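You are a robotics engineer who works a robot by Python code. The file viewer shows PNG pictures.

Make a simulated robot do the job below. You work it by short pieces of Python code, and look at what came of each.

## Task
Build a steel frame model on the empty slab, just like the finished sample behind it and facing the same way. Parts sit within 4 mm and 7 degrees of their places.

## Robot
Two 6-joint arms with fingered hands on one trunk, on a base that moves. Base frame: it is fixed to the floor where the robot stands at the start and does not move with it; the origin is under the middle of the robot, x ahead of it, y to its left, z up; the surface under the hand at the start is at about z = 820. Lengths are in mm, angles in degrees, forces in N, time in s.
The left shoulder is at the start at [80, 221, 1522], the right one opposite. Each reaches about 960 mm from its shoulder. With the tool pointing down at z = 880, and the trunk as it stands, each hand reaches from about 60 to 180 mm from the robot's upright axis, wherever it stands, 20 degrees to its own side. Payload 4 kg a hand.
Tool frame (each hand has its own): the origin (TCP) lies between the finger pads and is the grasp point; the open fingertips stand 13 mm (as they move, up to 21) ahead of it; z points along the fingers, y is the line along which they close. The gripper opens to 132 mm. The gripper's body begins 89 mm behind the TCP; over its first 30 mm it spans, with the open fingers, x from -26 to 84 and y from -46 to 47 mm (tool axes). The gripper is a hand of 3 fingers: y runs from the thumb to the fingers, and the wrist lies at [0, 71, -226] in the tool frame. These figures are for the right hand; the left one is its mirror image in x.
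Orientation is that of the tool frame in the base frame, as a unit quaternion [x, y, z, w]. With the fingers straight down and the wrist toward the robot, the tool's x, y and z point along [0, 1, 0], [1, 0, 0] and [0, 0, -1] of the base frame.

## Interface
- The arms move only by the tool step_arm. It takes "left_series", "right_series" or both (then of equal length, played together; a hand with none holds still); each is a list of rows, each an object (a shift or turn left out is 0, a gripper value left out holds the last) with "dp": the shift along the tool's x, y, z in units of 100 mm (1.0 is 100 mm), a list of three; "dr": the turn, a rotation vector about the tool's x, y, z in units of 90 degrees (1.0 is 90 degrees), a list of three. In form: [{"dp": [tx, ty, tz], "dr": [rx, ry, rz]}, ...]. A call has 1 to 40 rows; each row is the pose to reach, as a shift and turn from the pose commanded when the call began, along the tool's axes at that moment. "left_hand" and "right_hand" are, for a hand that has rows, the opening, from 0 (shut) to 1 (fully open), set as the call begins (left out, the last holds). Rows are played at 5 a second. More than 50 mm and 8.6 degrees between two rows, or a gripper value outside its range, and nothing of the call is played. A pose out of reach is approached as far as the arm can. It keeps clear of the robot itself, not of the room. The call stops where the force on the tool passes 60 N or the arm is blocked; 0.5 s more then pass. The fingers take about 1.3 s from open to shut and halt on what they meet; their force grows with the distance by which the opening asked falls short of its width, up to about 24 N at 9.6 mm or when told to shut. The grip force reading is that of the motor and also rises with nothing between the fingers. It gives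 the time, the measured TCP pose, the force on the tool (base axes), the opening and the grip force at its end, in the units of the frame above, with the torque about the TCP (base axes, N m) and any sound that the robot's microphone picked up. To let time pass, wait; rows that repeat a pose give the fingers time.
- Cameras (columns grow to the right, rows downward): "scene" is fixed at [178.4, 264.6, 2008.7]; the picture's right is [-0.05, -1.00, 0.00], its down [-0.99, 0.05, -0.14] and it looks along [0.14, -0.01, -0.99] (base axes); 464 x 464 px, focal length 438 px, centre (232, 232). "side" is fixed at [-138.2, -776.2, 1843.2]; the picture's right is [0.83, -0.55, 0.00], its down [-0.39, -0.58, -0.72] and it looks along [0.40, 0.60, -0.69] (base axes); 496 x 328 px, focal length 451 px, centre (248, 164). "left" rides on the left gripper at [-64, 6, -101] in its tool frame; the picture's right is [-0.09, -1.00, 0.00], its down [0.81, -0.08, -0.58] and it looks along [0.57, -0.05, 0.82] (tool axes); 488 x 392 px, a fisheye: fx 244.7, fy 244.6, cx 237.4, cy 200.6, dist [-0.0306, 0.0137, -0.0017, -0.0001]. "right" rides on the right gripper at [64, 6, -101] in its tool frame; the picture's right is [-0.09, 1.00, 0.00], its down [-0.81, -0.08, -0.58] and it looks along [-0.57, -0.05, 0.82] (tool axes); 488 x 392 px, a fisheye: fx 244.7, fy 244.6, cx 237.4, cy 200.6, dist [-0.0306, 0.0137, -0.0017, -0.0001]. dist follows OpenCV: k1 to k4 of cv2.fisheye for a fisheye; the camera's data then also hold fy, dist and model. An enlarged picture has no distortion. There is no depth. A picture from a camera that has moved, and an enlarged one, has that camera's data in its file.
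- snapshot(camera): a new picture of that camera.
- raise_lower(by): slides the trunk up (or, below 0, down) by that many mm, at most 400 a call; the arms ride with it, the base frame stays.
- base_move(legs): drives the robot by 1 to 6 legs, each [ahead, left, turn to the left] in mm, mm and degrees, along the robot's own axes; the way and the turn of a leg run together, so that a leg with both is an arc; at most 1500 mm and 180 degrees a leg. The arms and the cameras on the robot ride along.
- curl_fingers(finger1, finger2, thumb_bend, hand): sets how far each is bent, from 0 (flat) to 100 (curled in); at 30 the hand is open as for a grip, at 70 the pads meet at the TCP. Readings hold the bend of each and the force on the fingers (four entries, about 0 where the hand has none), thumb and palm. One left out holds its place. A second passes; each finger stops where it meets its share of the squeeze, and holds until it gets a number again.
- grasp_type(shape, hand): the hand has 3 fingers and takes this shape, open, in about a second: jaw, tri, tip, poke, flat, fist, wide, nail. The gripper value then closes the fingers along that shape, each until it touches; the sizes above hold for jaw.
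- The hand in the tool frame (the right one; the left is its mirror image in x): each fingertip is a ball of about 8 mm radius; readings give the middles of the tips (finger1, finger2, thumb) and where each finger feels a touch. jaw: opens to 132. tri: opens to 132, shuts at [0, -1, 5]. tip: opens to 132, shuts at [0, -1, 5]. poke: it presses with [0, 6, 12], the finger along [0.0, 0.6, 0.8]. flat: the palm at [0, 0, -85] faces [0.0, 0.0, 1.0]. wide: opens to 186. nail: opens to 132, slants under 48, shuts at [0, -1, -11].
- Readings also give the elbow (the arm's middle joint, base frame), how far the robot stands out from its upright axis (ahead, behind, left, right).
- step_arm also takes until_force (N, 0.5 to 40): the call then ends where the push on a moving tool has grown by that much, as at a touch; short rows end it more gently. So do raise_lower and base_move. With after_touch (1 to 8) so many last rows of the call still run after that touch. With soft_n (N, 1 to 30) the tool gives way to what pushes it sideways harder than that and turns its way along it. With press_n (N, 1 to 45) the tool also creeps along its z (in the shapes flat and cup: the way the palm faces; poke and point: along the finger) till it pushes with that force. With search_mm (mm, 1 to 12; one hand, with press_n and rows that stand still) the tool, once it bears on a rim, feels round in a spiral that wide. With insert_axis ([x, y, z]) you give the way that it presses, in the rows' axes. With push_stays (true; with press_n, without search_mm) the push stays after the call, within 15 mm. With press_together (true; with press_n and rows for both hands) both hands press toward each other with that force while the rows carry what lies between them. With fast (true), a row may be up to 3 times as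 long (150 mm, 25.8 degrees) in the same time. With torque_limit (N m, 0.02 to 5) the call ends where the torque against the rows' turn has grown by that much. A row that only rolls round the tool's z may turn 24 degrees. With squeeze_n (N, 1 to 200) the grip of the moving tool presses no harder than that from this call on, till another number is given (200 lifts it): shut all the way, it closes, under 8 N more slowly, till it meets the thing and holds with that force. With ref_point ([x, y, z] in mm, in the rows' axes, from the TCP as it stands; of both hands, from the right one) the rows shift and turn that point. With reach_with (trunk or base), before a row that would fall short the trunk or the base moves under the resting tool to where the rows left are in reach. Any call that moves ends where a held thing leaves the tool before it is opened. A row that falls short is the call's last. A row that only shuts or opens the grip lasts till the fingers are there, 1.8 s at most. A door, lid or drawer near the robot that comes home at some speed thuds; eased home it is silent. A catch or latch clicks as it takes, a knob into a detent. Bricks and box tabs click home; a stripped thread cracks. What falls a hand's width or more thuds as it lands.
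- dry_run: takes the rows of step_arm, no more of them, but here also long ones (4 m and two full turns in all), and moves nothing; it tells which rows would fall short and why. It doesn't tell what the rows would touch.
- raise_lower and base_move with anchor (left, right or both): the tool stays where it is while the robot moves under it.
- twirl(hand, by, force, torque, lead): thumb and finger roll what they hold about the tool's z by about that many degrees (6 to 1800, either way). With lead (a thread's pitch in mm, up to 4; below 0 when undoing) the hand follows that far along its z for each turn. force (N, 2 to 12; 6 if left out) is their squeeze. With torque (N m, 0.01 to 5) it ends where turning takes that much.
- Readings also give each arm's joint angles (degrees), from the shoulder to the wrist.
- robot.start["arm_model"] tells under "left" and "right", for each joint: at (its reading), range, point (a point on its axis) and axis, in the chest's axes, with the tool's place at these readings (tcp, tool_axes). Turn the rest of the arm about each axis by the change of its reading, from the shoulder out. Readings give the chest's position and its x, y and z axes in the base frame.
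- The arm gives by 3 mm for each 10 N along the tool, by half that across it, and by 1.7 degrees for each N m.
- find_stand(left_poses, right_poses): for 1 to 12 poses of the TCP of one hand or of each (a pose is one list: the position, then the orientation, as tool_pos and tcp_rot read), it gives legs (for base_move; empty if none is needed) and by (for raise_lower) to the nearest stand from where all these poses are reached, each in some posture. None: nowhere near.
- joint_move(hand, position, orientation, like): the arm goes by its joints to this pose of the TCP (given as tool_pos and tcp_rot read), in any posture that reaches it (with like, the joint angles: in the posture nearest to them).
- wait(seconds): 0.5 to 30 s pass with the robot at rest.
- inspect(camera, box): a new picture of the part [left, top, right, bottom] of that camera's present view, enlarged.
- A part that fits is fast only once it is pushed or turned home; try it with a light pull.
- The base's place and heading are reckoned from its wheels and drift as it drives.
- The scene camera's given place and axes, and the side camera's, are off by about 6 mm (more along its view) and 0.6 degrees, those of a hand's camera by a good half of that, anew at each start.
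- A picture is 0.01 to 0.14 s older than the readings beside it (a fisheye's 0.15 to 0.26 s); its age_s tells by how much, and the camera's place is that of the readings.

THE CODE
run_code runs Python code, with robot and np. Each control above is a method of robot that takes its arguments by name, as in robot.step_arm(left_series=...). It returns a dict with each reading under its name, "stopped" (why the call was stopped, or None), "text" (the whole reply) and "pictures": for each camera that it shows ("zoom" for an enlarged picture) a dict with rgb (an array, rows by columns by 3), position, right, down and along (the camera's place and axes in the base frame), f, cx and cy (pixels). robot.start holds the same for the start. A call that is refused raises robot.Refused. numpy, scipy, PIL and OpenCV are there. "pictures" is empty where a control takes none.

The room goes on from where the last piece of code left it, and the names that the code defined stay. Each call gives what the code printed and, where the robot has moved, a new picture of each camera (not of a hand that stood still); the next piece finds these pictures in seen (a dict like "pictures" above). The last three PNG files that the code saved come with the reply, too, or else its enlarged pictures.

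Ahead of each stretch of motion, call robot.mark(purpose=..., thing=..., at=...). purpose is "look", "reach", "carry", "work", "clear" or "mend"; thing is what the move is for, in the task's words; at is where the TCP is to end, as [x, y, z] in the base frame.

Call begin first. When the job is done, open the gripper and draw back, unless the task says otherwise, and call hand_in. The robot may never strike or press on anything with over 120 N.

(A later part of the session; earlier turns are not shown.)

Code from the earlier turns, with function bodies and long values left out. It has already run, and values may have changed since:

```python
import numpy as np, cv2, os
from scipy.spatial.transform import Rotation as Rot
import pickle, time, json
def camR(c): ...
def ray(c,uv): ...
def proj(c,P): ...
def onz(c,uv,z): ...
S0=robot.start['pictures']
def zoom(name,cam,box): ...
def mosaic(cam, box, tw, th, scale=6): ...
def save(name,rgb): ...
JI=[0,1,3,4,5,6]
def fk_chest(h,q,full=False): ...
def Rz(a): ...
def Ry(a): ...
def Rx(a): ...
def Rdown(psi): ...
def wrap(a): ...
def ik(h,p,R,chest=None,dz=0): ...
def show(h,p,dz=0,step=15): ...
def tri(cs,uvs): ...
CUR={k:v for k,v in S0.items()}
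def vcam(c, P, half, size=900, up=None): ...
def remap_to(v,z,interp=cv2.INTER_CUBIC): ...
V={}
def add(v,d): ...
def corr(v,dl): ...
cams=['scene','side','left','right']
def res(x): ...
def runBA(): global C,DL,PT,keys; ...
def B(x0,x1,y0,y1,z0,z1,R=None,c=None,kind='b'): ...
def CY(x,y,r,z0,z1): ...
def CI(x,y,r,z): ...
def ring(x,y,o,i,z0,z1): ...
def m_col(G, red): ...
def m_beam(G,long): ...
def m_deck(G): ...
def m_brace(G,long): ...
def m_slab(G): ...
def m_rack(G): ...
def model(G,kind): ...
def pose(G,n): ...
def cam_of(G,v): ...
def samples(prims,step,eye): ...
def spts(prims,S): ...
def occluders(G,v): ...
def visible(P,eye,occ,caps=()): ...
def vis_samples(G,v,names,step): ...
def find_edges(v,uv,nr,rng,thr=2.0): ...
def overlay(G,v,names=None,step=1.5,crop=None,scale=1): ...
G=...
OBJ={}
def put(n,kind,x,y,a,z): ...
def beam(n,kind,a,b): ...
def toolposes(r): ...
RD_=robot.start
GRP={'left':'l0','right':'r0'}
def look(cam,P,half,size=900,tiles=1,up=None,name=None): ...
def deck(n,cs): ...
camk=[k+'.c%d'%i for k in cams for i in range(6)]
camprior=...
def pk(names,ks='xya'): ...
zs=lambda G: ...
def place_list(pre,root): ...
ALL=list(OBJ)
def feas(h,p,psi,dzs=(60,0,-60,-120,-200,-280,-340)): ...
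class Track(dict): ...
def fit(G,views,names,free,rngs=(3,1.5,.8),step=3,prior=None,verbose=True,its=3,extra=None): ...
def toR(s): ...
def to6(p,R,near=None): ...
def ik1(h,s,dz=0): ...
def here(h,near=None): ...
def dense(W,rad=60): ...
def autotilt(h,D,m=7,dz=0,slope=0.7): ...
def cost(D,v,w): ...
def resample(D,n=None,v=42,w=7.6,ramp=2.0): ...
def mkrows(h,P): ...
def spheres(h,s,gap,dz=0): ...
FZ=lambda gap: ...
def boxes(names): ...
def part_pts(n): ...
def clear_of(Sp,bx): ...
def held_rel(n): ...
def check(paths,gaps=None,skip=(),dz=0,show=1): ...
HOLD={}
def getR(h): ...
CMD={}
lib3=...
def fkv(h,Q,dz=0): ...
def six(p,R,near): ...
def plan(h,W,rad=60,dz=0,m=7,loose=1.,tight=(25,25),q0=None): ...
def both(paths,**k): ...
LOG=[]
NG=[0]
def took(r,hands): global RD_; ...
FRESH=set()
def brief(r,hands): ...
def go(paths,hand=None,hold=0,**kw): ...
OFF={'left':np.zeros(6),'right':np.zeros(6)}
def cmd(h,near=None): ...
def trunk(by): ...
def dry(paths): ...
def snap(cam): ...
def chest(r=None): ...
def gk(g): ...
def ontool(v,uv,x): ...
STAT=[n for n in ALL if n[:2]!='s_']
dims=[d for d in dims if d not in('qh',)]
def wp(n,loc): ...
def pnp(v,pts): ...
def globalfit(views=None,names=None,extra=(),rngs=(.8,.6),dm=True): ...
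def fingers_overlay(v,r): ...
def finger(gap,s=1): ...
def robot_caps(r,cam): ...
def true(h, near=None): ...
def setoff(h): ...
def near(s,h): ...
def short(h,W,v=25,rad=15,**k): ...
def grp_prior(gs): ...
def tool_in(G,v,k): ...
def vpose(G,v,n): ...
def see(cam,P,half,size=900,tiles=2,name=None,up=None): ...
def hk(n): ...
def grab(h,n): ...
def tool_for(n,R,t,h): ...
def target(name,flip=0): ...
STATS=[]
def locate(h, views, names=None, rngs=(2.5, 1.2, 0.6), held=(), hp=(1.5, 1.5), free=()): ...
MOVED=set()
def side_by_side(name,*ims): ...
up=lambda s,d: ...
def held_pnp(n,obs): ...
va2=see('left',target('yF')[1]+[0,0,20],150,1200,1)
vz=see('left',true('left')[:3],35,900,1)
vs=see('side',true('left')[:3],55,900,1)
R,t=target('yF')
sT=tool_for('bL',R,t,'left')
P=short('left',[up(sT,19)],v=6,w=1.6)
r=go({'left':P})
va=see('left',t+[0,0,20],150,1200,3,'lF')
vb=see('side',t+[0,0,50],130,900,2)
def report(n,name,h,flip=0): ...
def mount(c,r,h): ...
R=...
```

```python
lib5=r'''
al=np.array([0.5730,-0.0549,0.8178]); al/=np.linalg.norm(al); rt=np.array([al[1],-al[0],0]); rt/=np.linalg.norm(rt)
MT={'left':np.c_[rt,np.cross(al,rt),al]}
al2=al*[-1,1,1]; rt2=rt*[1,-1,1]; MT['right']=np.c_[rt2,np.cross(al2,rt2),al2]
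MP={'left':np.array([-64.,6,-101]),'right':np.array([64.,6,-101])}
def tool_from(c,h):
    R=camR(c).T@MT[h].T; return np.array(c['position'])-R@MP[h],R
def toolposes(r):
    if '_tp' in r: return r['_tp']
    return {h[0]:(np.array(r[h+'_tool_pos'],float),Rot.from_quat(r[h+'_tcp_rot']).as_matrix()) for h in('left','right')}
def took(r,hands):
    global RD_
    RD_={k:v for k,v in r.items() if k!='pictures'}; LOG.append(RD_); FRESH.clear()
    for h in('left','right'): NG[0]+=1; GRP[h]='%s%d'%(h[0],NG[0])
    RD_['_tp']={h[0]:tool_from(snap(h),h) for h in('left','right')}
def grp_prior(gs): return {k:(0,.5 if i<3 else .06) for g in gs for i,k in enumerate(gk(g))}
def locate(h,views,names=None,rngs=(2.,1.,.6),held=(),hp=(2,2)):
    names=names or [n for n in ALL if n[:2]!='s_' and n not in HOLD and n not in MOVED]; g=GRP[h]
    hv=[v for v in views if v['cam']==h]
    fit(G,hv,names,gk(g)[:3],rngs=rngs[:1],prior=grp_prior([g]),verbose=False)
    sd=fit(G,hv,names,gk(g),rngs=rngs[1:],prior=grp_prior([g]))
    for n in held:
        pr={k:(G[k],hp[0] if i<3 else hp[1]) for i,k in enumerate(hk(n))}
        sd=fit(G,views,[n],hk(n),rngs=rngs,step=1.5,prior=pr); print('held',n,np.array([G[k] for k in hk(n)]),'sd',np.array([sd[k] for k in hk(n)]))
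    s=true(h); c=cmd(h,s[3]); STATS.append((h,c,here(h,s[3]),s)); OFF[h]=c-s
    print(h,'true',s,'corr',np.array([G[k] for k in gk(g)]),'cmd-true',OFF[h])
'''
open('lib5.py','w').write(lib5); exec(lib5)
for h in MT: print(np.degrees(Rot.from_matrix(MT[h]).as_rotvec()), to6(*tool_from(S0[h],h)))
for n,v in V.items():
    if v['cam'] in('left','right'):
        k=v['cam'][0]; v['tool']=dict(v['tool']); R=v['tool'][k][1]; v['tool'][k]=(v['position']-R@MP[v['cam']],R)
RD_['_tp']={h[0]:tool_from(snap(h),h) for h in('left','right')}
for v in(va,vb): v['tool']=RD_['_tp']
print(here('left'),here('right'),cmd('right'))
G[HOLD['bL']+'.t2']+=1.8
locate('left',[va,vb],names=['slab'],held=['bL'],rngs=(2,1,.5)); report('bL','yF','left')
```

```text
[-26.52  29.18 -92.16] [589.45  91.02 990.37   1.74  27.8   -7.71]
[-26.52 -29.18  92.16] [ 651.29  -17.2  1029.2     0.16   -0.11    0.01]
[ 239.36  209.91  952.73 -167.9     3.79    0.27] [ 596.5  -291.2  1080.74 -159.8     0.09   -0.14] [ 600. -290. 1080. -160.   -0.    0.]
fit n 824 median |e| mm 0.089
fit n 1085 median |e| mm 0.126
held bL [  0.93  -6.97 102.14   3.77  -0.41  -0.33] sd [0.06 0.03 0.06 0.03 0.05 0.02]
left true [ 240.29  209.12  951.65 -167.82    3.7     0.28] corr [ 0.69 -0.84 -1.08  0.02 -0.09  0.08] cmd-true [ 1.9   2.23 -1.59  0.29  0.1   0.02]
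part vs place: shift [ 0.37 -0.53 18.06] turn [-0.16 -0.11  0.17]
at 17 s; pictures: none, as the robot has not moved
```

```python
MT={'left':Rot.from_rotvec(np.radians([-26.42,29.11,-91.94])).as_matrix(),'right':Rot.from_rotvec(np.radians([-26.42,-29.11,91.94])).as_matrix()}
RD_['_tp']={h[0]:tool_from(snap(h),h) for h in('left','right')}
for v in(va,vb): v['tool']=RD_['_tp']
locate('left',[va,vb],names=['slab'],held=['bL'],rngs=(1,.6,.5)); report('bL','yF','left')
sT=tool_for('bL',*target('yF'),'left')
P=np.array([up(sT,d)+OFF['left'] for d in (17.5,16,12,8,4,1,-1.5)])
r=go({'left':P},until_force=3)
va=see('left',t+[0,0,20],150,1200,3); vb=see('side',t+[0,0,50],130,900,2)
locate('left',[va,vb],names=['slab'],held=['bL'],rngs=(2,1,.5)); report('bL','yF','left')
side_by_side('a.png',overlay(G,va)[100:1000,300:900],vb['rgb'])
```

```text
fit n 818 median |e| mm 0.086
fit n 1086 median |e| mm 0.120
held bL [  0.61  -7.03 102.3    3.87  -0.54  -0.13] sd [0.06 0.03 0.06 0.03 0.05 0.03]
left true [ 240.42  208.99  951.75 -167.6     3.79    0.36] corr [ 0.69 -0.85 -1.07  0.02 -0.09  0.08] cmd-true [ 1.76  2.36 -1.69  0.07  0.02 -0.06]
part vs place: shift [ 0.38 -0.54 17.99] turn [-0.17 -0.15  0.19]
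t19.4 left [ 239.47  211.39  934.32 -167.56    3.81    0.44] F [-0.3, 0.0, -0.3] M [-0.05, 0.0, -0.03] gap 3.7 ff [6.2, 6.3, 0.0, 0.0, 12.4, 0.0] tips [[-11.4, 8.4, 5.5], [12.4, 9.2, 5.0], [0.5, -10.3, 3.2]] q [-11.4, -41.3, 0.0, 118.8, -19.3, -45.3, -146.4] chest [2.1, -0.1, 1581.5]
  >> stopped in row 7 (left hand): the force on the tool changed by as much as was asked; the commanded pose now lies on the row's line, as far along as the tool got ["left joints allow a turn about the tool's z of: [0.0, -100.0]", "stopped in row 7 (left hand): the force on the tool changed by as much as was asked; the commanded pose now lies on the row's line, as far along as the tool got"]
fit n 694 median |e| mm 0.103
fit n 950 median |e| mm 0.074
held bL [  2.38  -6.61 100.93   3.58  -0.55  -0.07] sd [0.07 0.03 0.06 0.03 0.05 0.02]
left true [ 240.1   210.74  932.98 -167.65    3.88    0.42] corr [ 0.85 -0.65 -1.31  0.01  0.07 -0.09] cmd-true [ 1.14  3.01 -0.36 -0.08  0.09  0.03]
part vs place: shift [ 0.29 -0.09  0.63] turn [ 0.22 -0.1   0.08]
at 19 s; pictures: scene, left, side, a.png
```

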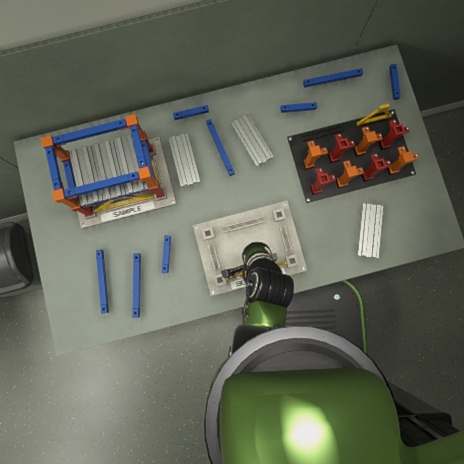

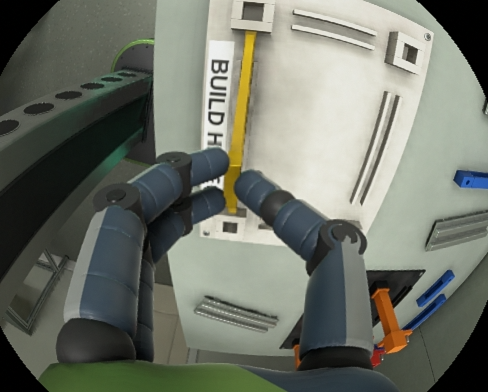

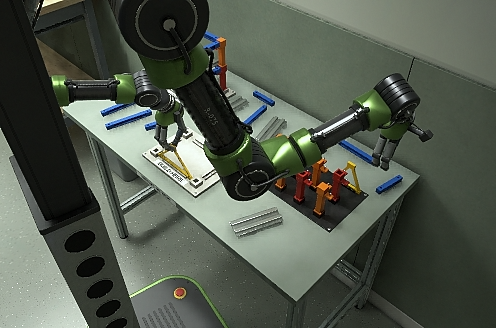

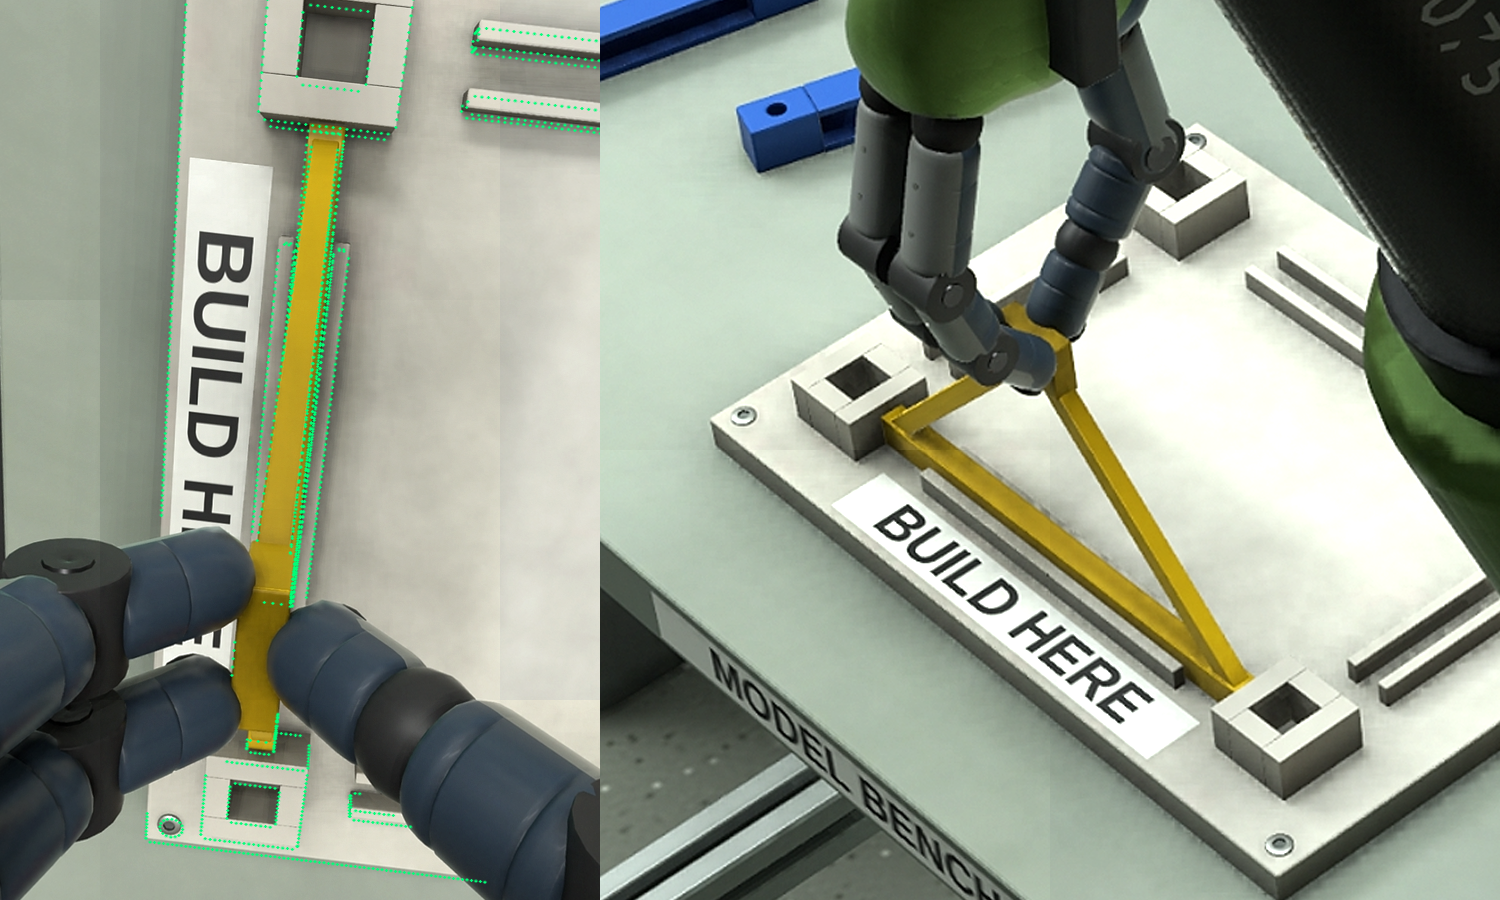

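```python
lib6=r'''
from scipy.ndimage import gaussian_filter1d as gf1
def coarse(views,names,keys,sig,step=3,seed=0):
    # search over keys for the best match of model edges and picture gradients (linearised)
    sig=np.array(sig,float); Js=[];Ps=[]; s=np.arange(-14,14.01,.1)
    for v in views:
        if 'g' not in v: v['g']=cv2.GaussianBlur(np.sqrt(v['rgb'].astype('f4')+8)*20,(0,0),0.9)
        for n,(S,uv,nr,sc) in vis_samples(G,v,names,step).items():
            Pl,_=spts(model(G,OBJ[n]['kind']),S); J=[]
            for k in keys:
                G[k]+=1e-2; R,t=vpose(G,v,n); J.append(((proj(cam_of(G,v),Pl@R.T+t)-uv)*nr).sum(1)/sc/1e-2); G[k]-=1e-2
            q=uv[:,None,:]+(s[None,:]*sc[:,None])[...,None]*nr[:,None,:]-.5; tg=np.c_[nr[:,1],-nr[:,0]]; pr=0
            for o in(-3,0,3):
                qq=q+o*tg[:,None,:]; pr=pr+cv2.remap(v['g'],qq[...,0].astype('f4'),qq[...,1].astype('f4'),cv2.INTER_LINEAR,borderMode=cv2.BORDER_REPLICATE)/3
            g=np.linalg.norm(np.gradient(pr,axis=1),axis=2)/(0.1*sc[:,None]); g=np.sqrt(np.clip(g-.8,0,20)); g=g-gf1(g,20,axis=1)
            Js.append(np.array(J).T); Ps.append(g)
    if not Js: return
    J=np.concatenate(Js); Pf=np.concatenate(Ps)
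    if len(J)>900: i=np.random.RandomState(0).choice(len(J),900,replace=False); J=J[i]; Pf=Pf[i]
    rs=np.random.RandomState(seed); ii=np.arange(len(J))[None]; N=len(keys)
    def score(X,Q): return Q[ii,np.clip(((X@J.T+14)*10+.5).astype(int),0,len(s)-1)].mean(1)-0.004*((X/sig)**2).sum(1)
    X=rs.randn(12000,N)*sig; unit=1/np.maximum(np.sqrt((J**2).mean(0)),.05)/np.sqrt(N)
    for sm in (6,4,3,2,1.5,1.2):
        Q=gf1(Pf,sm,axis=1); top=X[np.argsort(-score(X,Q))[:60]]
        for it in range(4):
            X=top[:,None,:]+rs.randn(60,25,N)*unit*sm*.09*(np.arange(25)>0)[None,:,None]
            sc=score(X.reshape(-1,N),Q).reshape(60,25); top=X[np.arange(60),sc.argmax(1)]
        X=top
    b=X[score(X,Q).argmax()]
    for k,x in zip(keys,b): G[k]+=x
    return b
def locate(h,views,names=None,held=(),hs=(2,2,3,2.5,2,1.5),quiet=False):
    names=names or [n for n in ALL if n[:2]!='s_' and n not in HOLD and n not in MOVED]; g=GRP[h]
    hv=[v for v in views if v['cam']==h]
    coarse(hv,names,gk(g),[1.5]*3+[.1]*3)
    sd=fit(G,hv,names,gk(g),rngs=(.8,.5),prior=grp_prior([g]),step=2)
    for n in held:
        if hs is not None: coarse(views,[n],hk(n),hs,step=2)
        pr={k:(G[k],2) for i,k in enumerate(hk(n))}
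        sd=fit(G,views,[n],hk(n),rngs=(1,.6,.5),step=1.5,prior=pr); print('held',n,np.array([G[k] for k in hk(n)]),'sd',np.array([sd[k] for k in hk(n)]))
    s=true(h); c=cmd(h,s[3]); rd=to6(RD_[h+'_tool_pos'],Rot.from_quat(RD_[h+'_tcp_rot']).as_matrix(),s[3]); STATS.append((h,c,here(h,s[3]),s,rd)); OFF[h]=c-s
    print(h,'true',s,'corr',np.array([G[k] for k in gk(g)]),'read-true',(rd-s)[:3],'cmd-true',OFF[h])
def grp_prior(gs): return {k:(0,1. if i<3 else .08) for g in gs for i,k in enumerate(gk(g))}
'''
open('lib6.py','w').write(lib6); exec(lib6)
t0=time.time()
locate('left',[va,vb],names=['slab'],held=['bL']); report('bL','yF','left'); print(time.time()-t0)
side_by_side('a.png',overlay(G,va)[100:1000,300:900],overlay(G,vb,['slab','bL']))
```

```text
fit n 1252 median |e| mm 0.102
fit n 944 median |e| mm 0.070
held bL [  1.53  -6.6  101.11   3.6   -0.25   0.01] sd [0.06 0.03 0.06 0.03 0.05 0.02]
left true [ 240.44  209.36  933.   -167.64    3.9     0.41] corr [ 1.22 -2.04 -1.29  0.02  0.09 -0.08] read-true [-0.34  1.74  1.1 ] cmd-true [ 0.79  4.39 -0.37 -0.09  0.07  0.04]
part vs place: shift [-0.26 -0.08  0.45] turn [0.21 0.19 0.03]
7.254887342453003
at 19 s; pictures: a.png
```

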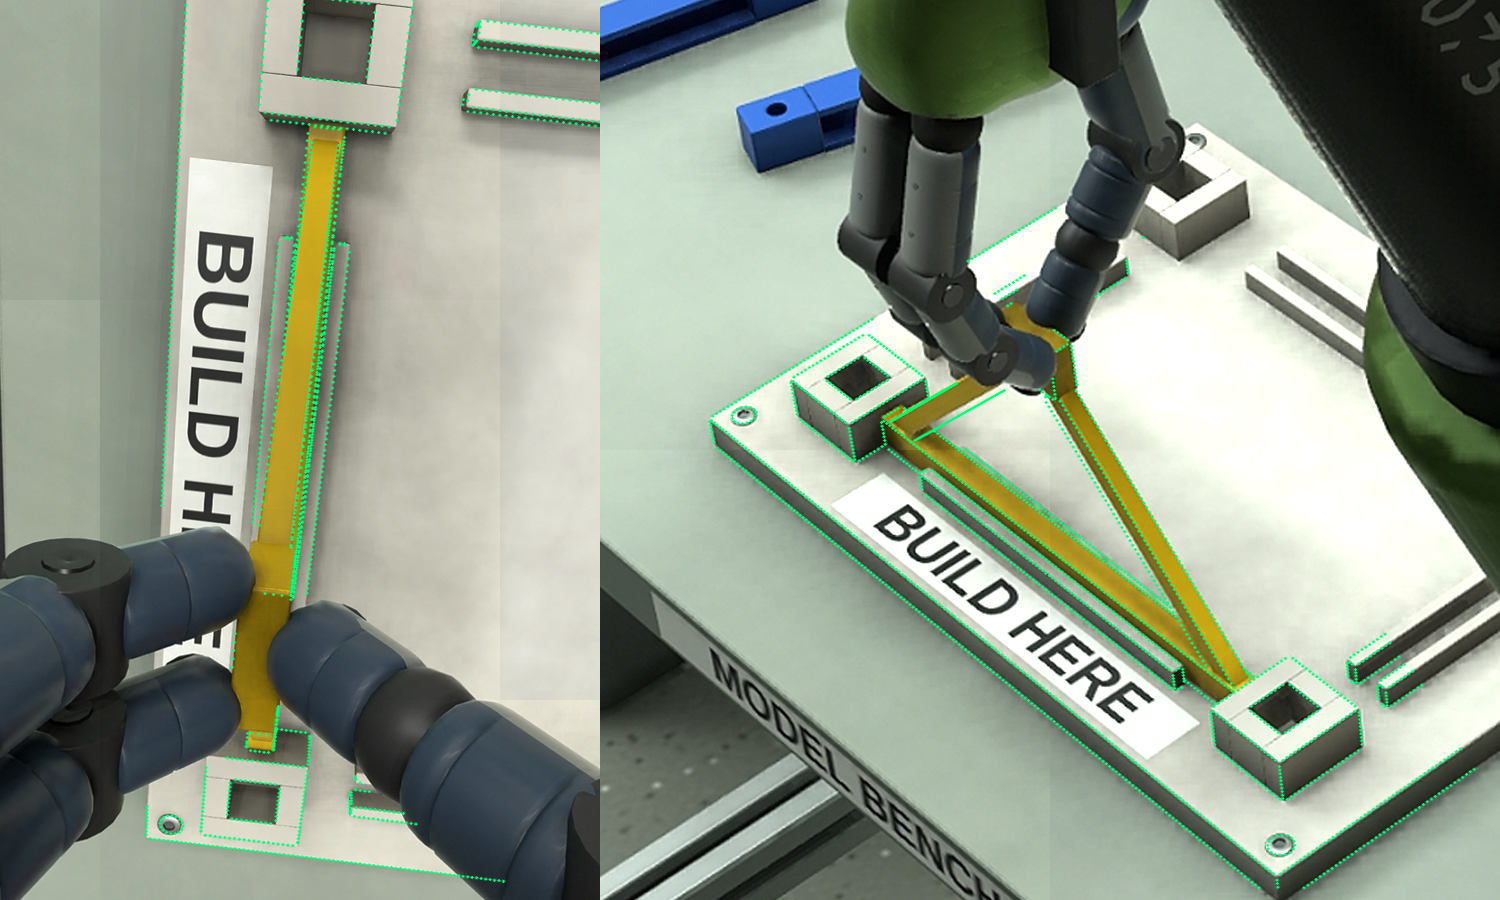

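```python
lib7=r'''
UNK={'left':False,'right':False}
def go(paths,hand=None,hold=0,**kw):
    a={}
    for h,P in paths.items(): a[h+'_series']=mkrows(h,list(P)+[P[-1]]*hold)
    for h,x in (hand or {}).items(): a[h+'_hand']=float(x)
    r=robot.step_arm(**a,**kw); took(r,paths)
    for h,P in paths.items():
        CMD[h]=(P[-1][:3].copy(),toR(P[-1]))
        if r['stopped'] or kw.get('press_n') or kw.get('soft_n'):
            s=(here(h)[:3]+RD_[h+'_tool_pos'])/2; CMD[h]=(s+OFF[h][:3],toR(P[-1])); UNK[h]=True
    brief(r,paths); return r
def brief(r,hands):
    for h in hands:
        print('t%.1f %s'%(r['time'],h),here(h),'F',r[h+'_force'],'M',r[h+'_moment'],'gap',r[h+'_finger_gap'],'ff',r[h+'_finger forces'],'tips',r[h+'_fingertips'],'q',r[h+'_joint angles'],'chest',r['chest position'])
    ex=[l for l in r['text'].split('\n') if not l.startswith(('left_','right_','time','trunk tr','robot x','stands','chest','stopped in')) and 'joints allow' not in l]
    if ex or r['stopped']: print('  >>',r['stopped'],ex)
def locate(h,views,names=None,held=(),hs=(2,2,3,2.5,2,1.5),quiet=False):
    names=names or [n for n in ALL if n[:2]!='s_' and n not in HOLD and n not in MOVED]; g=GRP[h]
    hv=[v for v in views if v['cam']==h]
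    coarse(hv,names,gk(g),[1.5]*3+[.1]*3)
    sd=fit(G,hv,names,gk(g),rngs=(.8,.5),prior=grp_prior([g]),step=2)
    for n in held:
        if hs is not None: coarse(views,[n],hk(n),hs,step=2)
        pr={k:(G[k],2) for i,k in enumerate(hk(n))}
        sd=fit(G,views,[n],hk(n),rngs=(1,.6,.5),step=1.5,prior=pr); print('held',n,np.array([G[k] for k in hk(n)]),'sd',np.array([sd[k] for k in hk(n)]))
    s=true(h)
    if UNK[h]: CMD[h]=(s[:3]+OFF[h][:3],CMD[h][1]); UNK[h]=False
    c=cmd(h,s[3]); rd=to6(RD_[h+'_tool_pos'],Rot.from_quat(RD_[h+'_tcp_rot']).as_matrix(),s[3]); STATS.append((h,c,here(h,s[3]),s,rd)); OFF[h]=c-s
    print(h,'true',s,'corr',np.array([G[k] for k in gk(g)]),'read-true',(rd-s)[:3],'cmd-true',OFF[h])
PLACED={}
def release(n,name,flip=0):
    # the part becomes a standing thing at its place in the model
    k,x,y,a,z=place_list('','slab')[name]; HOLD.pop(n); nn='p_'+name
    put(nn,k,x,y,a+flip,z); ALL.remove(n); ALL.append(nn); PLACED[name]=n
    for kk in('z','rx','ry'): G[nn+'.'+kk]=0.
def grasp_pose(n,psi,depth,ty=0):
    R,t=pose(G,n); top=dict(red=G['cT'],org=G['cT'],L=G['mH'],S=G['mH'],deck=G['k2'],bL=G['yt1'],bS=G['yt1'])[OBJ[n]['kind']]
    s=np.array([0,0,0,psi,0,ty],float); s[:3]=t+R@[0,0,top-depth]-toR(s)@[0,0,4.5]; return s
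def unoff(PP): return {h:P-OFF[h] for h,P in PP.items()}
'''
open('lib7.py','w').write(lib7); exec(lib7)
OFF['left'][:3]=[1.3,2.4,-1.7]; CMD['left']=(true('left')[:3]+OFF['left'][:3],CMD['left'][1])
for ty in(-8,-12):
  for d in(7,9):
    for gap in(16,8):
        check({'right':grasp_pose('bS',G['bS.a']+90,d,ty)[None]},dict(right=gap),skip=['bS'],show=0)
release('bL','yF')
gS=near(grasp_pose('bS',G['bS.a']+90,8.5,-10),'right')
c=cmd('left')
Dl=plan('left',[c,up(c,45),[255,330,1040,-135,0,0],[260,560,1110,-92,0,0]],rad=[30,150])
Dr=plan('right',[cmd('right'),up(gS,95)+OFF['right'],up(gS,42)+OFF['right']],rad=60)
PP=both({'left':Dl,'right':Dr}); check(unoff(PP),dict(left=28,right=17),skip=[]); dry(PP)
```

```text
{'right m': (8.9, 0), 'right': (1.8, 'c13', 0), 'arms': (299, 0)}
{'right m': (8.9, 0), 'right': (4.0, 'c13', 0), 'arms': (299, 0)}
{'right m': (9.1, 0), 'right': (0.9, 'c13', 0), 'arms': (299, 0)}
{'right m': (9.1, 0), 'right': (3.0, 'c13', 0), 'arms': (299, 0)}
{'right m': (12.8, 0), 'right': (1.5, 'c13', 0), 'arms': (302, 0)}
{'right m': (12.8, 0), 'right': (3.5, 'c13', 0), 'arms': (302, 0)}
{'right m': (13.1, 0), 'right': (0.3, 'c13', 0), 'arms': (302, 0)}
{'right m': (13.1, 0), 'right': (2.5, 'c13', 0), 'arms': (302, 0)}
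 0 | l [ 240  209  943 -168    4    0] q[ -12  -41  121  -19  -47 -147] m 25   13 p_yF | r [ 598 -288 1080 -160    0    0] q[ 11  14  96  20 -75 150] m 22  155 c13 | arms 302
 1 | l [ 241  215  974 -166    4    0] q[ -10  -43  126  -17  -51 -149] m 21   37 p_yF | r [ 602 -275 1074 -161    0   -1] q[ 10  14  94  20 -74 151] m 21  144 c13 | arms 302
 2 | l [ 244  241  995 -159    3    0] q[   0  -43  130  -16  -52 -153] m 17   55 p_yF | r [ 609 -259 1066 -162    0   -2] q[  8  15  92  19 -72 154] m 18  130 c13 | arms 302
 3 | l [ 247  267 1009 -152    2    0] q[   9  -43  132  -15  -54 -155] m 15   74 p_yF | r [ 615 -243 1058 -162    0   -3] q[  7  15  90  19 -70 156] m 16  116 c13 | arms 300
 4 | l [ 250  296 1023 -144    1    0] q[  18  -42  134  -14  -56 -158] m 13   97 p_yF | r [ 621 -226 1050 -163    0   -5] q[  5  16  87  19 -68 158] m 14  103 c13 | arms 294
 5 | l [ 252  329 1037 -137    1    0] q[  26  -39  135  -12  -59 -160] m 12  126 p_yF | r [ 628 -210 1042 -164    0   -6] q[  4  17  85  19 -66 160] m 12   92 c13 | arms 285
 6 | l [ 254  364 1050 -129    0    0] q[  34  -35  135  -12  -62 -162] m 10  157 s_oFR | r [ 635 -194 1034 -164    0   -7] q[  2  18  82  19 -64 162] m 10   83 c13 | arms 276
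 7 | l [ 255  400 1063 -122    0    0] q[  41  -30  135  -12  -67 -162] m 10  156 s_oFR | r [ 641 -179 1024 -165    0   -8] q[  1  19  79  19 -61 163] m  9   75 c13 | arms 272
 8 | l [ 256  439 1075 -114    0    0] q[  46  -25  134  -13  -71 -160] m 12  160 s_2F | r [ 646 -166 1011 -165    0   -9] q[  0  20  75  19 -58 164] m  8   66 c13 | arms 275
 9 | l [ 257  478 1088 -107    0    0] q[  50  -18  132  -15  -76 -158] m 14  162 s_2F | r [ 650 -155  995 -166    0  -10] q[ -1  21  71  19 -55 165] m  7   54 c13 | arms 283
10 | l [ 258  518 1100  -99    0    0] q[  54  -12  129  -17  -80 -156] m 16  164 s_oFL | r [ 651 -149  977 -167    0  -10] q[ -2  21  67  19 -52 165] m  7   40 c13 | arms 295
11 | l [ 258  548 1109  -94    0    0] q[  56   -7  126  -19  -83 -153] m 19  163 s_oFL | r [ 652 -148  963 -167    0  -10] q[ -2  22  64  19 -49 165] m  7   29 c13 | arms 301
12 | l [ 259  558 1112  -92    0    0] q[  56   -5  125  -20  -84 -153] m 19  162 s_oFL | r [ 652 -148  958 -168    0  -10] q[ -2  22  63  19 -48 165] m  7   25 c13 | arms 302
{'left m': (10.4, 6), 'left': (13.0, 'p_yF', 0), 'right m': (6.5, 10), 'right': (25.4, 'c13', 12), 'arms': (272, 7)}
["left hand would fall short: row 5, 6, 7, 8, 9, 10, 11, 12, 13 (row 5: the arm would meet the robot's body; short by 17.0 mm and 4.0 degrees; another posture of the arm reaches the last pose; with reach_with the robot looks for a place from which the rows are in reach)"]
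at 19 s; pictures: scene, side
```

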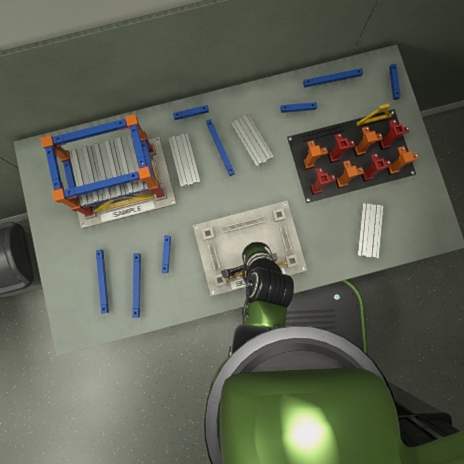

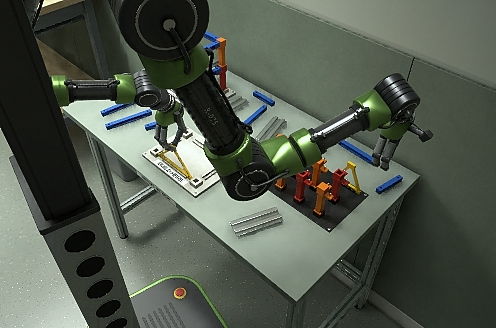

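```python
def dry(paths):
    r=robot.dry_run(**{h+'_series':mkrows(h,P) for h,P in paths.items()}); L=[l for l in r['text'].split('\n') if 'fingertips' not in l]; print(L); return 'every row is in reach' in r['text'] and 'short' not in r['text']
Dl=plan('left',[c,up(c,45),[320,330,1030,-125,0,0],[280,570,1110,-90,0,0]],rad=[30,150])
PP=both({'left':Dl,'right':Dr}); check(unoff(PP),dict(left=28,right=17),show=0)
assert dry(PP)
robot.mark(purpose='clear',thing='long brace',at=list(PP['left'][-1][:3]))
PP={h:np.r_[[cmd(h,P[0][3])],P] for h,P in PP.items()}
r=go(PP,hand=dict(left=30/132,right=17/132))
va=see('right',[620,-140,860],150,1200,3,'rbS'); locate('right',[va],names=[n for n in STAT if n!='bL'])
vs=see('scene',[307,221,840],170,900,2)
side_by_side('a.png',overlay(G,va),overlay(G,vs,['slab','p_yF']))
```

```text
{'left m': (17.2, 7), 'left': (13.1, 'p_yF', 0), 'right m': (6.5, 11), 'right': (25.4, 'c13', 13), 'arms': (291, 8)}
["left hand would fall short: row 7, 8, 9, 10, 11, 12, 13, 14 (row 7: the arm would meet the robot's body; short by 10.0 mm and 2.0 degrees; another posture of the arm reaches the last pose; with reach_with the robot looks for a place from which the rows are in reach)"]
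Traceback (most recent call last):
  File "code46", line 6, in <module>
    assert dry(PP)
           ~~~^^^^
AssertionError
at 19 s; pictures: scene, side
```

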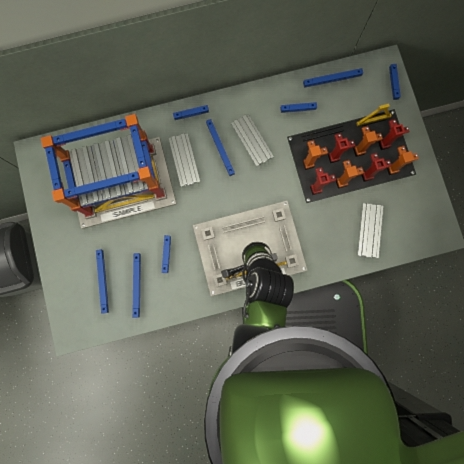

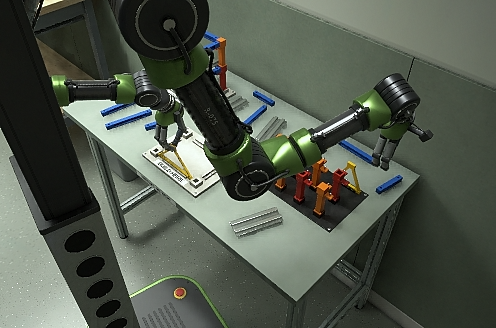

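```python
import re
q0=np.array(RD_['left_joint angles'])[JI]
for q1 in (-10,0,10,20,30,45,60,80):
    Q=[q0+(np.array([-10,0,110,-19,-70,-120])-q0)*t for t in np.linspace(.2,1,5)]+[[-10+(q1+10)*t,0,110,-19,-70,-120] for t in(.33,.66,1)]
    q2s=np.arange(-3,-58,-3.); Q+=[[q1,x,125,-19,-70,-120] for x in q2s]
    Q=np.array(Q,float); P=six(*fkv('left',Q),0)
    tx=robot.dry_run(left_series=mkrows('left',P))['text']; m=re.search(r'\(row (\d+): ([^;]*);',tx)
    print(q1,(Q[int(m.group(1))-1],m.group(2)) if m else 'ok')
```

```text
-10 ok
0 ok
10 ok
20 (array([  20.,  -27.,  125.,  -19.,  -70., -120.]), "the arm would meet the robot's body")
30 (array([  30.,  -27.,  125.,  -19.,  -70., -120.]), "the arm would meet the robot's body")
45 (array([  45.,  -27.,  125.,  -19.,  -70., -120.]), "the arm would meet the robot's body")
60 (array([  60.,  -33.,  125.,  -19.,  -70., -120.]), "the arm would meet the robot's body")
80 ok
at 19 s; pictures: scene, side
```

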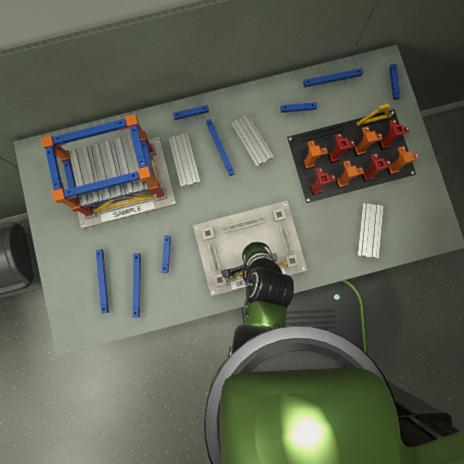

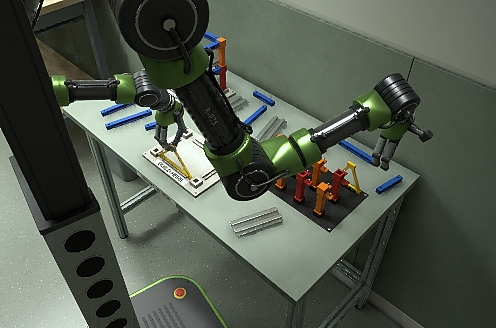

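```python
def ik1(h,s,dz=0):
    so=ik(h,s[:3],toR(s),chest(),dz)
    if not so: return None,-99
    q,m=so[0]; return q,min(m,max(11-q[0],q[1]+24)+4)
src3=lib3[lib3.index('def plan'):lib3.index('def both')].replace("((M-mg(Q)).clip(0)/.15)[1:-1].ravel()]","((M-mg(Q)).clip(0)/.15+np.outer((3-np.maximum(11-Q[:,0],Q[:,1]+24)).clip(0)/.15,[1,0,0,0,0,0]))[1:-1].ravel()]").replace("sp.eye(6*n-6)]","I]")
exec(src3)
Dl=plan('left',[c,up(c,45),[360,330,1020,-125,0,0],[280,570,1110,-90,0,0]],rad=[30,150])
PP=both({'left':Dl,'right':Dr}); check(unoff(PP),dict(left=28,right=17),show=0)
assert dry(PP)
robot.mark(purpose='clear',thing='long brace',at=list(PP['left'][-1][:3]))
PP={h:np.r_[[cmd(h,P[0][3])],P] for h,P in PP.items()}
r=go(PP,hand=dict(left=30/132,right=17/132))
va=see('right',[620,-140,860],150,1200,3,'rbS'); locate('right',[va],names=[n for n in STAT if n!='bL'])
vs=see('scene',[307,221,840],170,900,2)
save('a.png',overlay(G,va)); save('b.png',overlay(G,vs,['slab','p_yF']))
```

```text
{'left m': (6.1, 5), 'left': (12.1, 'p_yF', 0), 'right m': (6.5, 11), 'right': (25.4, 'c13', 13), 'arms': (298, 8)}
['every row is in reach']
t24.6 left [ 276.92  567.75 1112.06  -89.8    -0.07    0.14] F [-0.2, 0.1, -0.6] M [-0.02, 0.01, -0.02] gap 29.6 ff [0.1, 0.0, 0.0, 0.1, 0.0, 0.0] tips [[-12.1, 22.4, 5.9], [12.1, 22.1, 5.6], [0.1, -24.5, 3.7]] q [54.8, -2.8, 0.0, 122.0, -21.8, -85.0, -149.5] chest [2.8, 0.6, 1580.7]
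t24.6 right [ 652.88 -147.07  960.5  -167.63    0.06  -10.11] F [0.1, -0.5, -0.2] M [-0.01, 0.02, 0.01] gap 17.3 ff [0.0, 0.0, 0.1, 0.0, 0.1, 0.0] tips [[11.8, 15.6, 5.4], [-11.9, 15.8, 5.3], [0.5, -17.2, 4.2]] q [-2.2, 21.2, 0.0, 64.7, 19.0, -48.5, 165.7] chest [2.8, 0.6, 1580.7]
fit n 1938 median |e| mm 0.132
right true [ 652.79 -146.5   959.94 -167.73    0.16  -10.07] corr [-0.09  0.64 -0.49 -0.06  0.09 -0.09] read-true [ 0.31 -2.6  -0.24] cmd-true [ 3.06  0.29 -3.48  0.   -0.28  0.04]
at 25 s; pictures: scene, right, left, side, a.png, b.png
```

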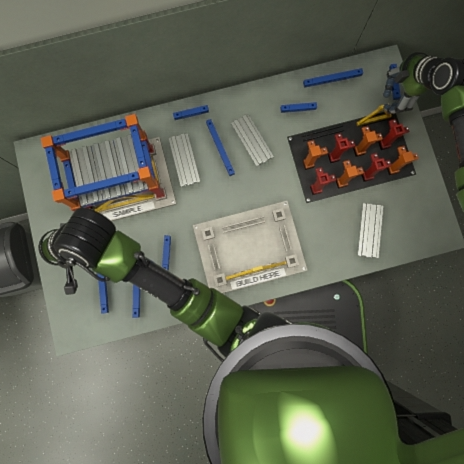

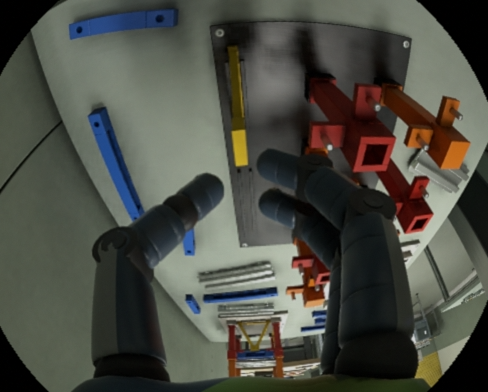

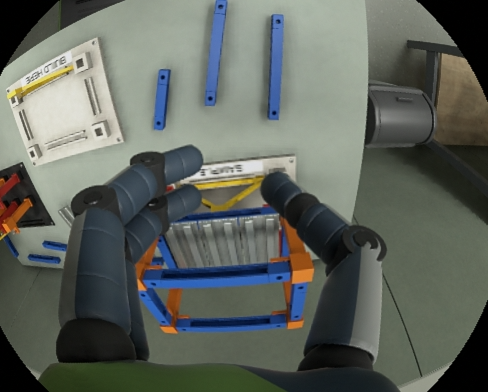

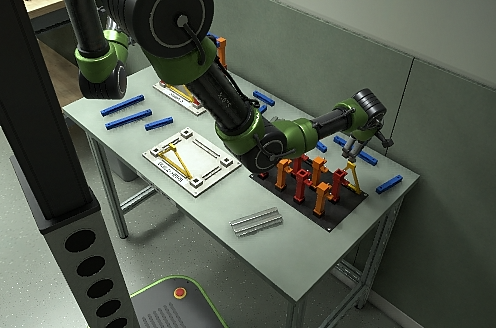

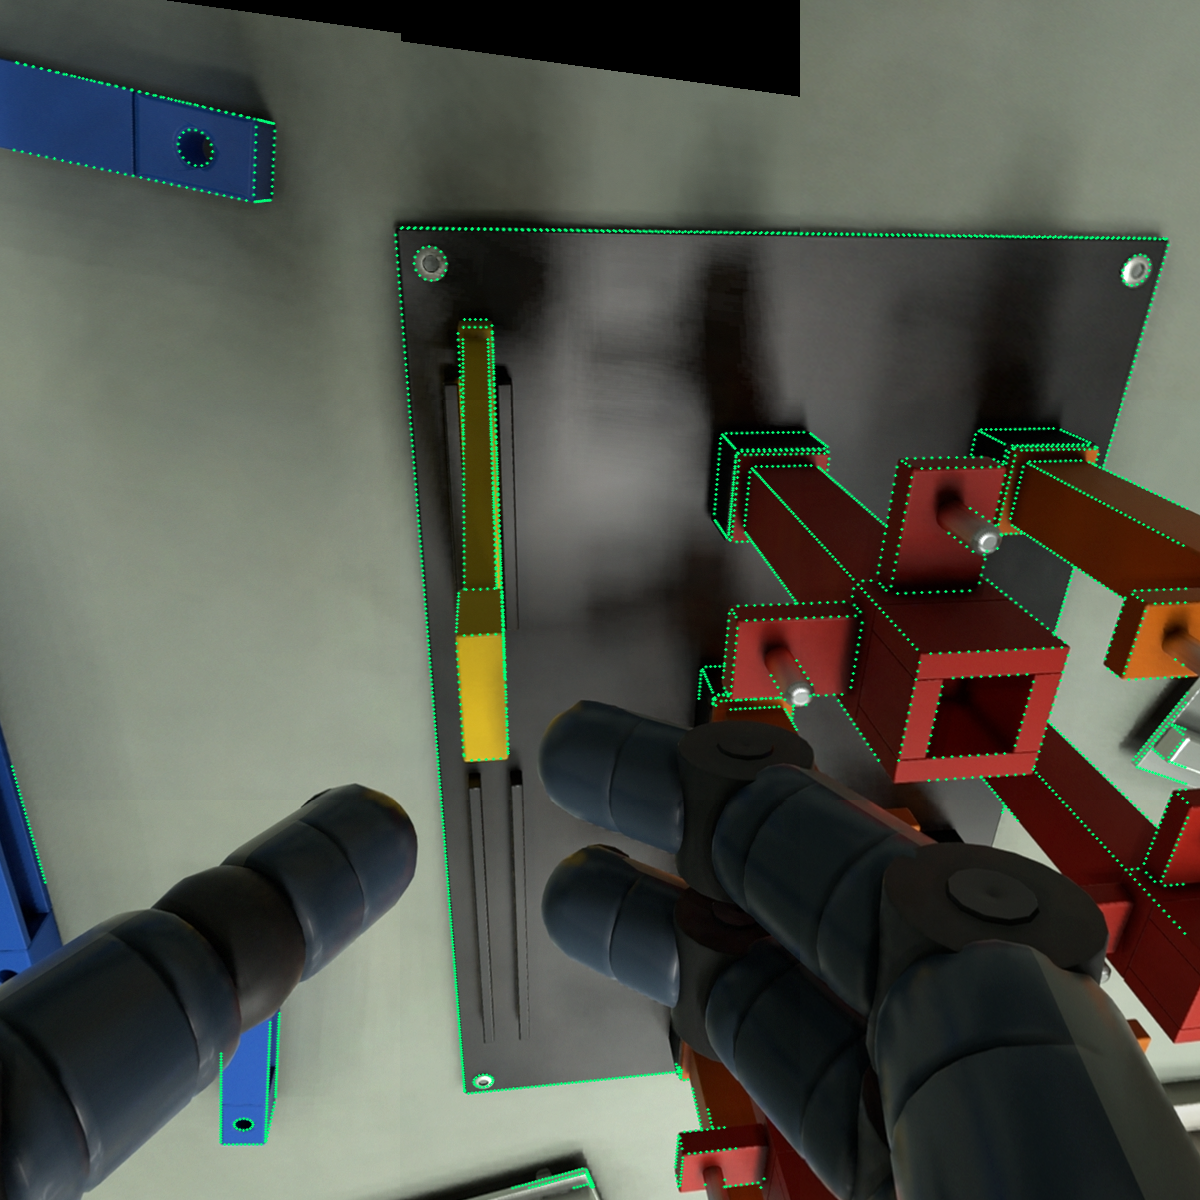

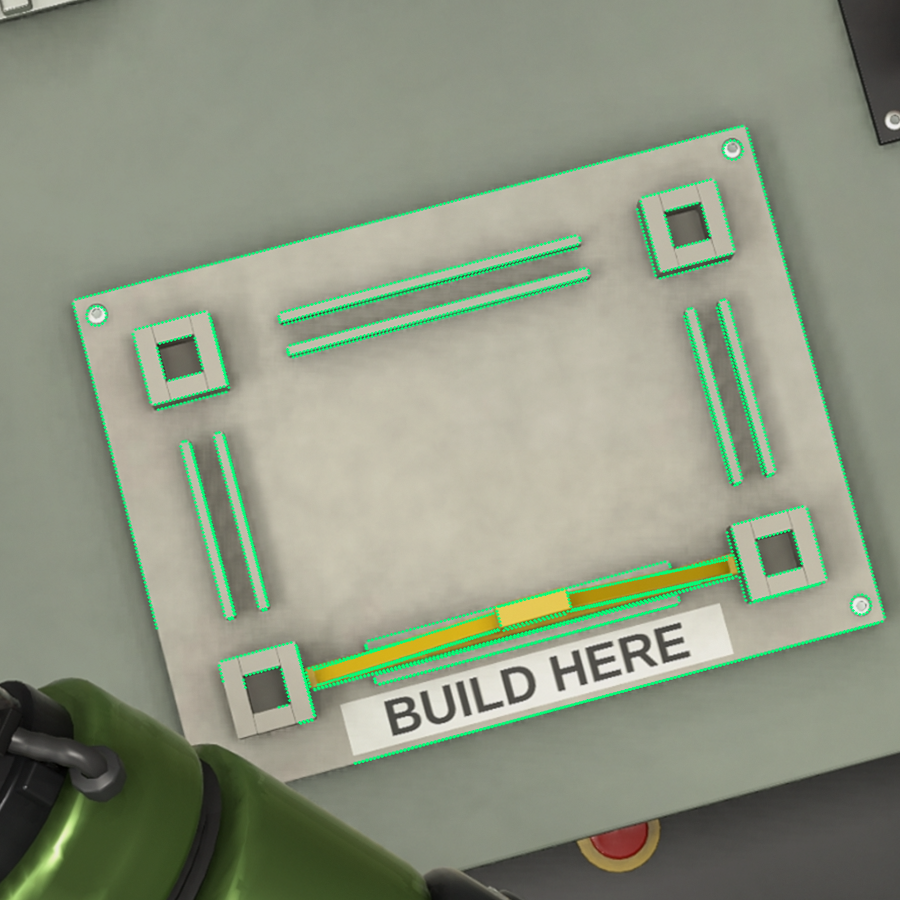

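```python
vl1=see('left',[300,300,830],190,1200,3,'lpark1'); vl2=see('left',[480,570,930],190,1200,3,'lpark2'); vl3=see('left',[240,560,830],130,900,2,'lpark3')
locate('left',[vl1,vl2,vl3],names=['slab','smp','L1','L2','S1'])
def globalfit(views=None,names=None,extra=(),rngs=(.8,.6),dm=True,show=True):
    views=views or list(V.values()); names=names or STAT
    vs=[]
    for v in views:
        if 'g' not in v: v['g']=cv2.GaussianBlur(np.sqrt(v['rgb'].astype('f4')+8)*20,(0,0),0.9)
        w=dict(v); w['objs']=[n for n in v['objs'] if n not in v.get('held',{})]; vs.append(w)
    gs=sorted({v['grp'] for v in views if v.get('grp') and v['cam'] in('left','right')})
    pr={**camprior,**grp_prior(gs),'qt':(3.96,.1),'st':(11.9,.15),'ft':(2.97,.1),'ay':(100,.15)}
    sd=fit(G,vs,names,(dims if dm else [])+pk(names)+camk+sum([gk(g) for g in gs],[])+list(extra),rngs=rngs,step=4,prior=pr)
    for k in cams: print(k,[round(float(G[x]),2) for x in gk(k)],[round(float(sd[x]),2) for x in gk(k)])
    for g in gs: print(g,[round(float(G[k]),2) for k in gk(g)],end='; ')
    print()
    for n,x in place_list('s_','smp').items(): put(n,*x); G[n+'.z']=0
    return sd
sd=globalfit()
print({k:round(float(G[k]),2) for k in dims})
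for n in STAT: print(n,[round(float(G[n+'.'+k]),2) for k in 'xya'],end='; ')
save('a.png',overlay(G,vl2,step=2))
```

```text
fit n 3625 median |e| mm 0.144
left true [ 276.86  565.52 1111.46  -89.87   -0.03    0.13] corr [-0.05 -2.09 -0.58 -0.04  0.01 -0.07] read-true [0.44 2.38 0.04] cmd-true [ 3.14  4.48 -1.46 -0.13  0.03 -0.13]
fit n 27938 median |e| mm 0.124
scene [0.66, -2.39, 9.1, 0.65, 0.09, 0.4] [0.56, 0.57, 1.38, 0.01, 0.01, 0.05]
side [-2.29, -3.62, 0.31, 0.07, -0.26, 0.16] [1.04, 1.0, 1.32, 0.01, 0.01, 0.05]
left [-1.27, -3.24, -0.57, -0.08, 0.19, 0.13] [0.53, 0.56, 1.21, 0.04, 0.04, 0.06]
right [0.89, -0.67, 2.29, 0.08, 0.03, -0.1] [0.61, 0.61, 1.24, 0.05, 0.05, 0.07]
l0 [-0.03, -0.54, -0.15, 0.03, -0.05, 0.02]; l11 [0.23, -0.58, 0.14, -0.04, 0.04, -0.09]; l3 [0.34, 0.03, 0.89, -0.01, -0.03, -0.01]; l8 [0.73, 0.17, -0.78, -0.0, -0.06, 0.09]; r0 [-0.51, 0.4, 0.33, 0.02, 0.06, 0.04]; r12 [-0.06, 0.41, -0.5, -0.05, 0.05, -0.06]; r4 [-0.35, -0.24, -0.24, 0.04, 0.02, 0.04]; 
{'zt': 820.06, 'hw': 11.89, 'cT': 103.83, 'fw': 11.87, 'ft': 3.03, 'sw': 8.74, 'h0': 78.43, 'bl': 33.86, 'bw': 7.91, 'b0': 78.4, 'b1': 83.78, 'pd': 25.98, 'pr': 2.49, 'p1': 95.46, 'hi': 7.41, 'dL': 73.92, 'dS': 38.95, 'mw': 7.9, 'mH': 17.49, 'me': 11.74, 'mr': 3.35, 'kl': 72.88, 'kw': 27.84, 'k1': 9.23, 'k2': 16.97, 'krl': 72.69, 'kri': 8.79, 'kro': 19.16, 'yL': 83.9, 'yS': 48.9, 'yw': 4.04, 'yh': 11.88, 'ytl': 12.72, 'ytw': 3.93, 'yt0': 79.45, 'yt1': 97.0, 'ya': 5.43, 'yaz': 8.05, 'yb': 8.29, 'ybz': 78.56, 'ydw': 2.94, 'ydt': 4.32, 'sx': 99.59, 'sy': 134.63, 'st': 11.63, 'ax': 64.89, 'ay': 99.87, 'so': 14.86, 'si': 7.37, 'sh': 15.97, 'wx': 91.29, 'wy': 127.1, 'wr': 3.79, 'ri': 4.73, 'ro': 8.4, 'rL': 59.65, 'rS': 34.72, 'rh': 7.8, 'qx': 99.62, 'qy': 159.49, 'qt': 3.72, 'qwx': 91.91, 'qwy': 151.82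, 'q0x': -69.55, 'q0y': 125.23, 'qp': 74.02, 'qo': 12.32}
slab [303.61, 221.81, 12.24]; smp [503.51, 571.65, 12.24]; rack [552.34, -76.68, 12.24]; c00 [457.48, 30.35, 12.25]; c01 [473.13, -41.82, 12.27]; c02 [488.76, -114.02, 12.27]; c03 [504.49, -186.26, 12.12]; c10 [530.64, 46.2, 12.3]; c11 [546.31, -25.97, 12.25]; c12 [561.96, -98.19, 12.38]; c13 [577.69, -170.39, 12.25]; L1 [230.16, 624.68, 4.94]; L2 [215.9, 531.79, -1.64]; L3 [590.61, 290.78, 20.66]; L4 [783.25, -42.0, 99.32]; S1 [295.64, 449.48, -5.59]; S2 [698.02, 369.86, 101.08]; S3 [698.47, 62.64, 92.35]; S4 [762.76, -217.65, 1.22]; K1 [560.0, 393.23, 12.37]; K2 [609.02, 199.42, 27.0]; K3 [336.35, -110.81, -10.28]; bL [619.61, -0.91, 102.24]; bS [651.36, -147.34, 102.27];
at 25 s; pictures: a.png
```

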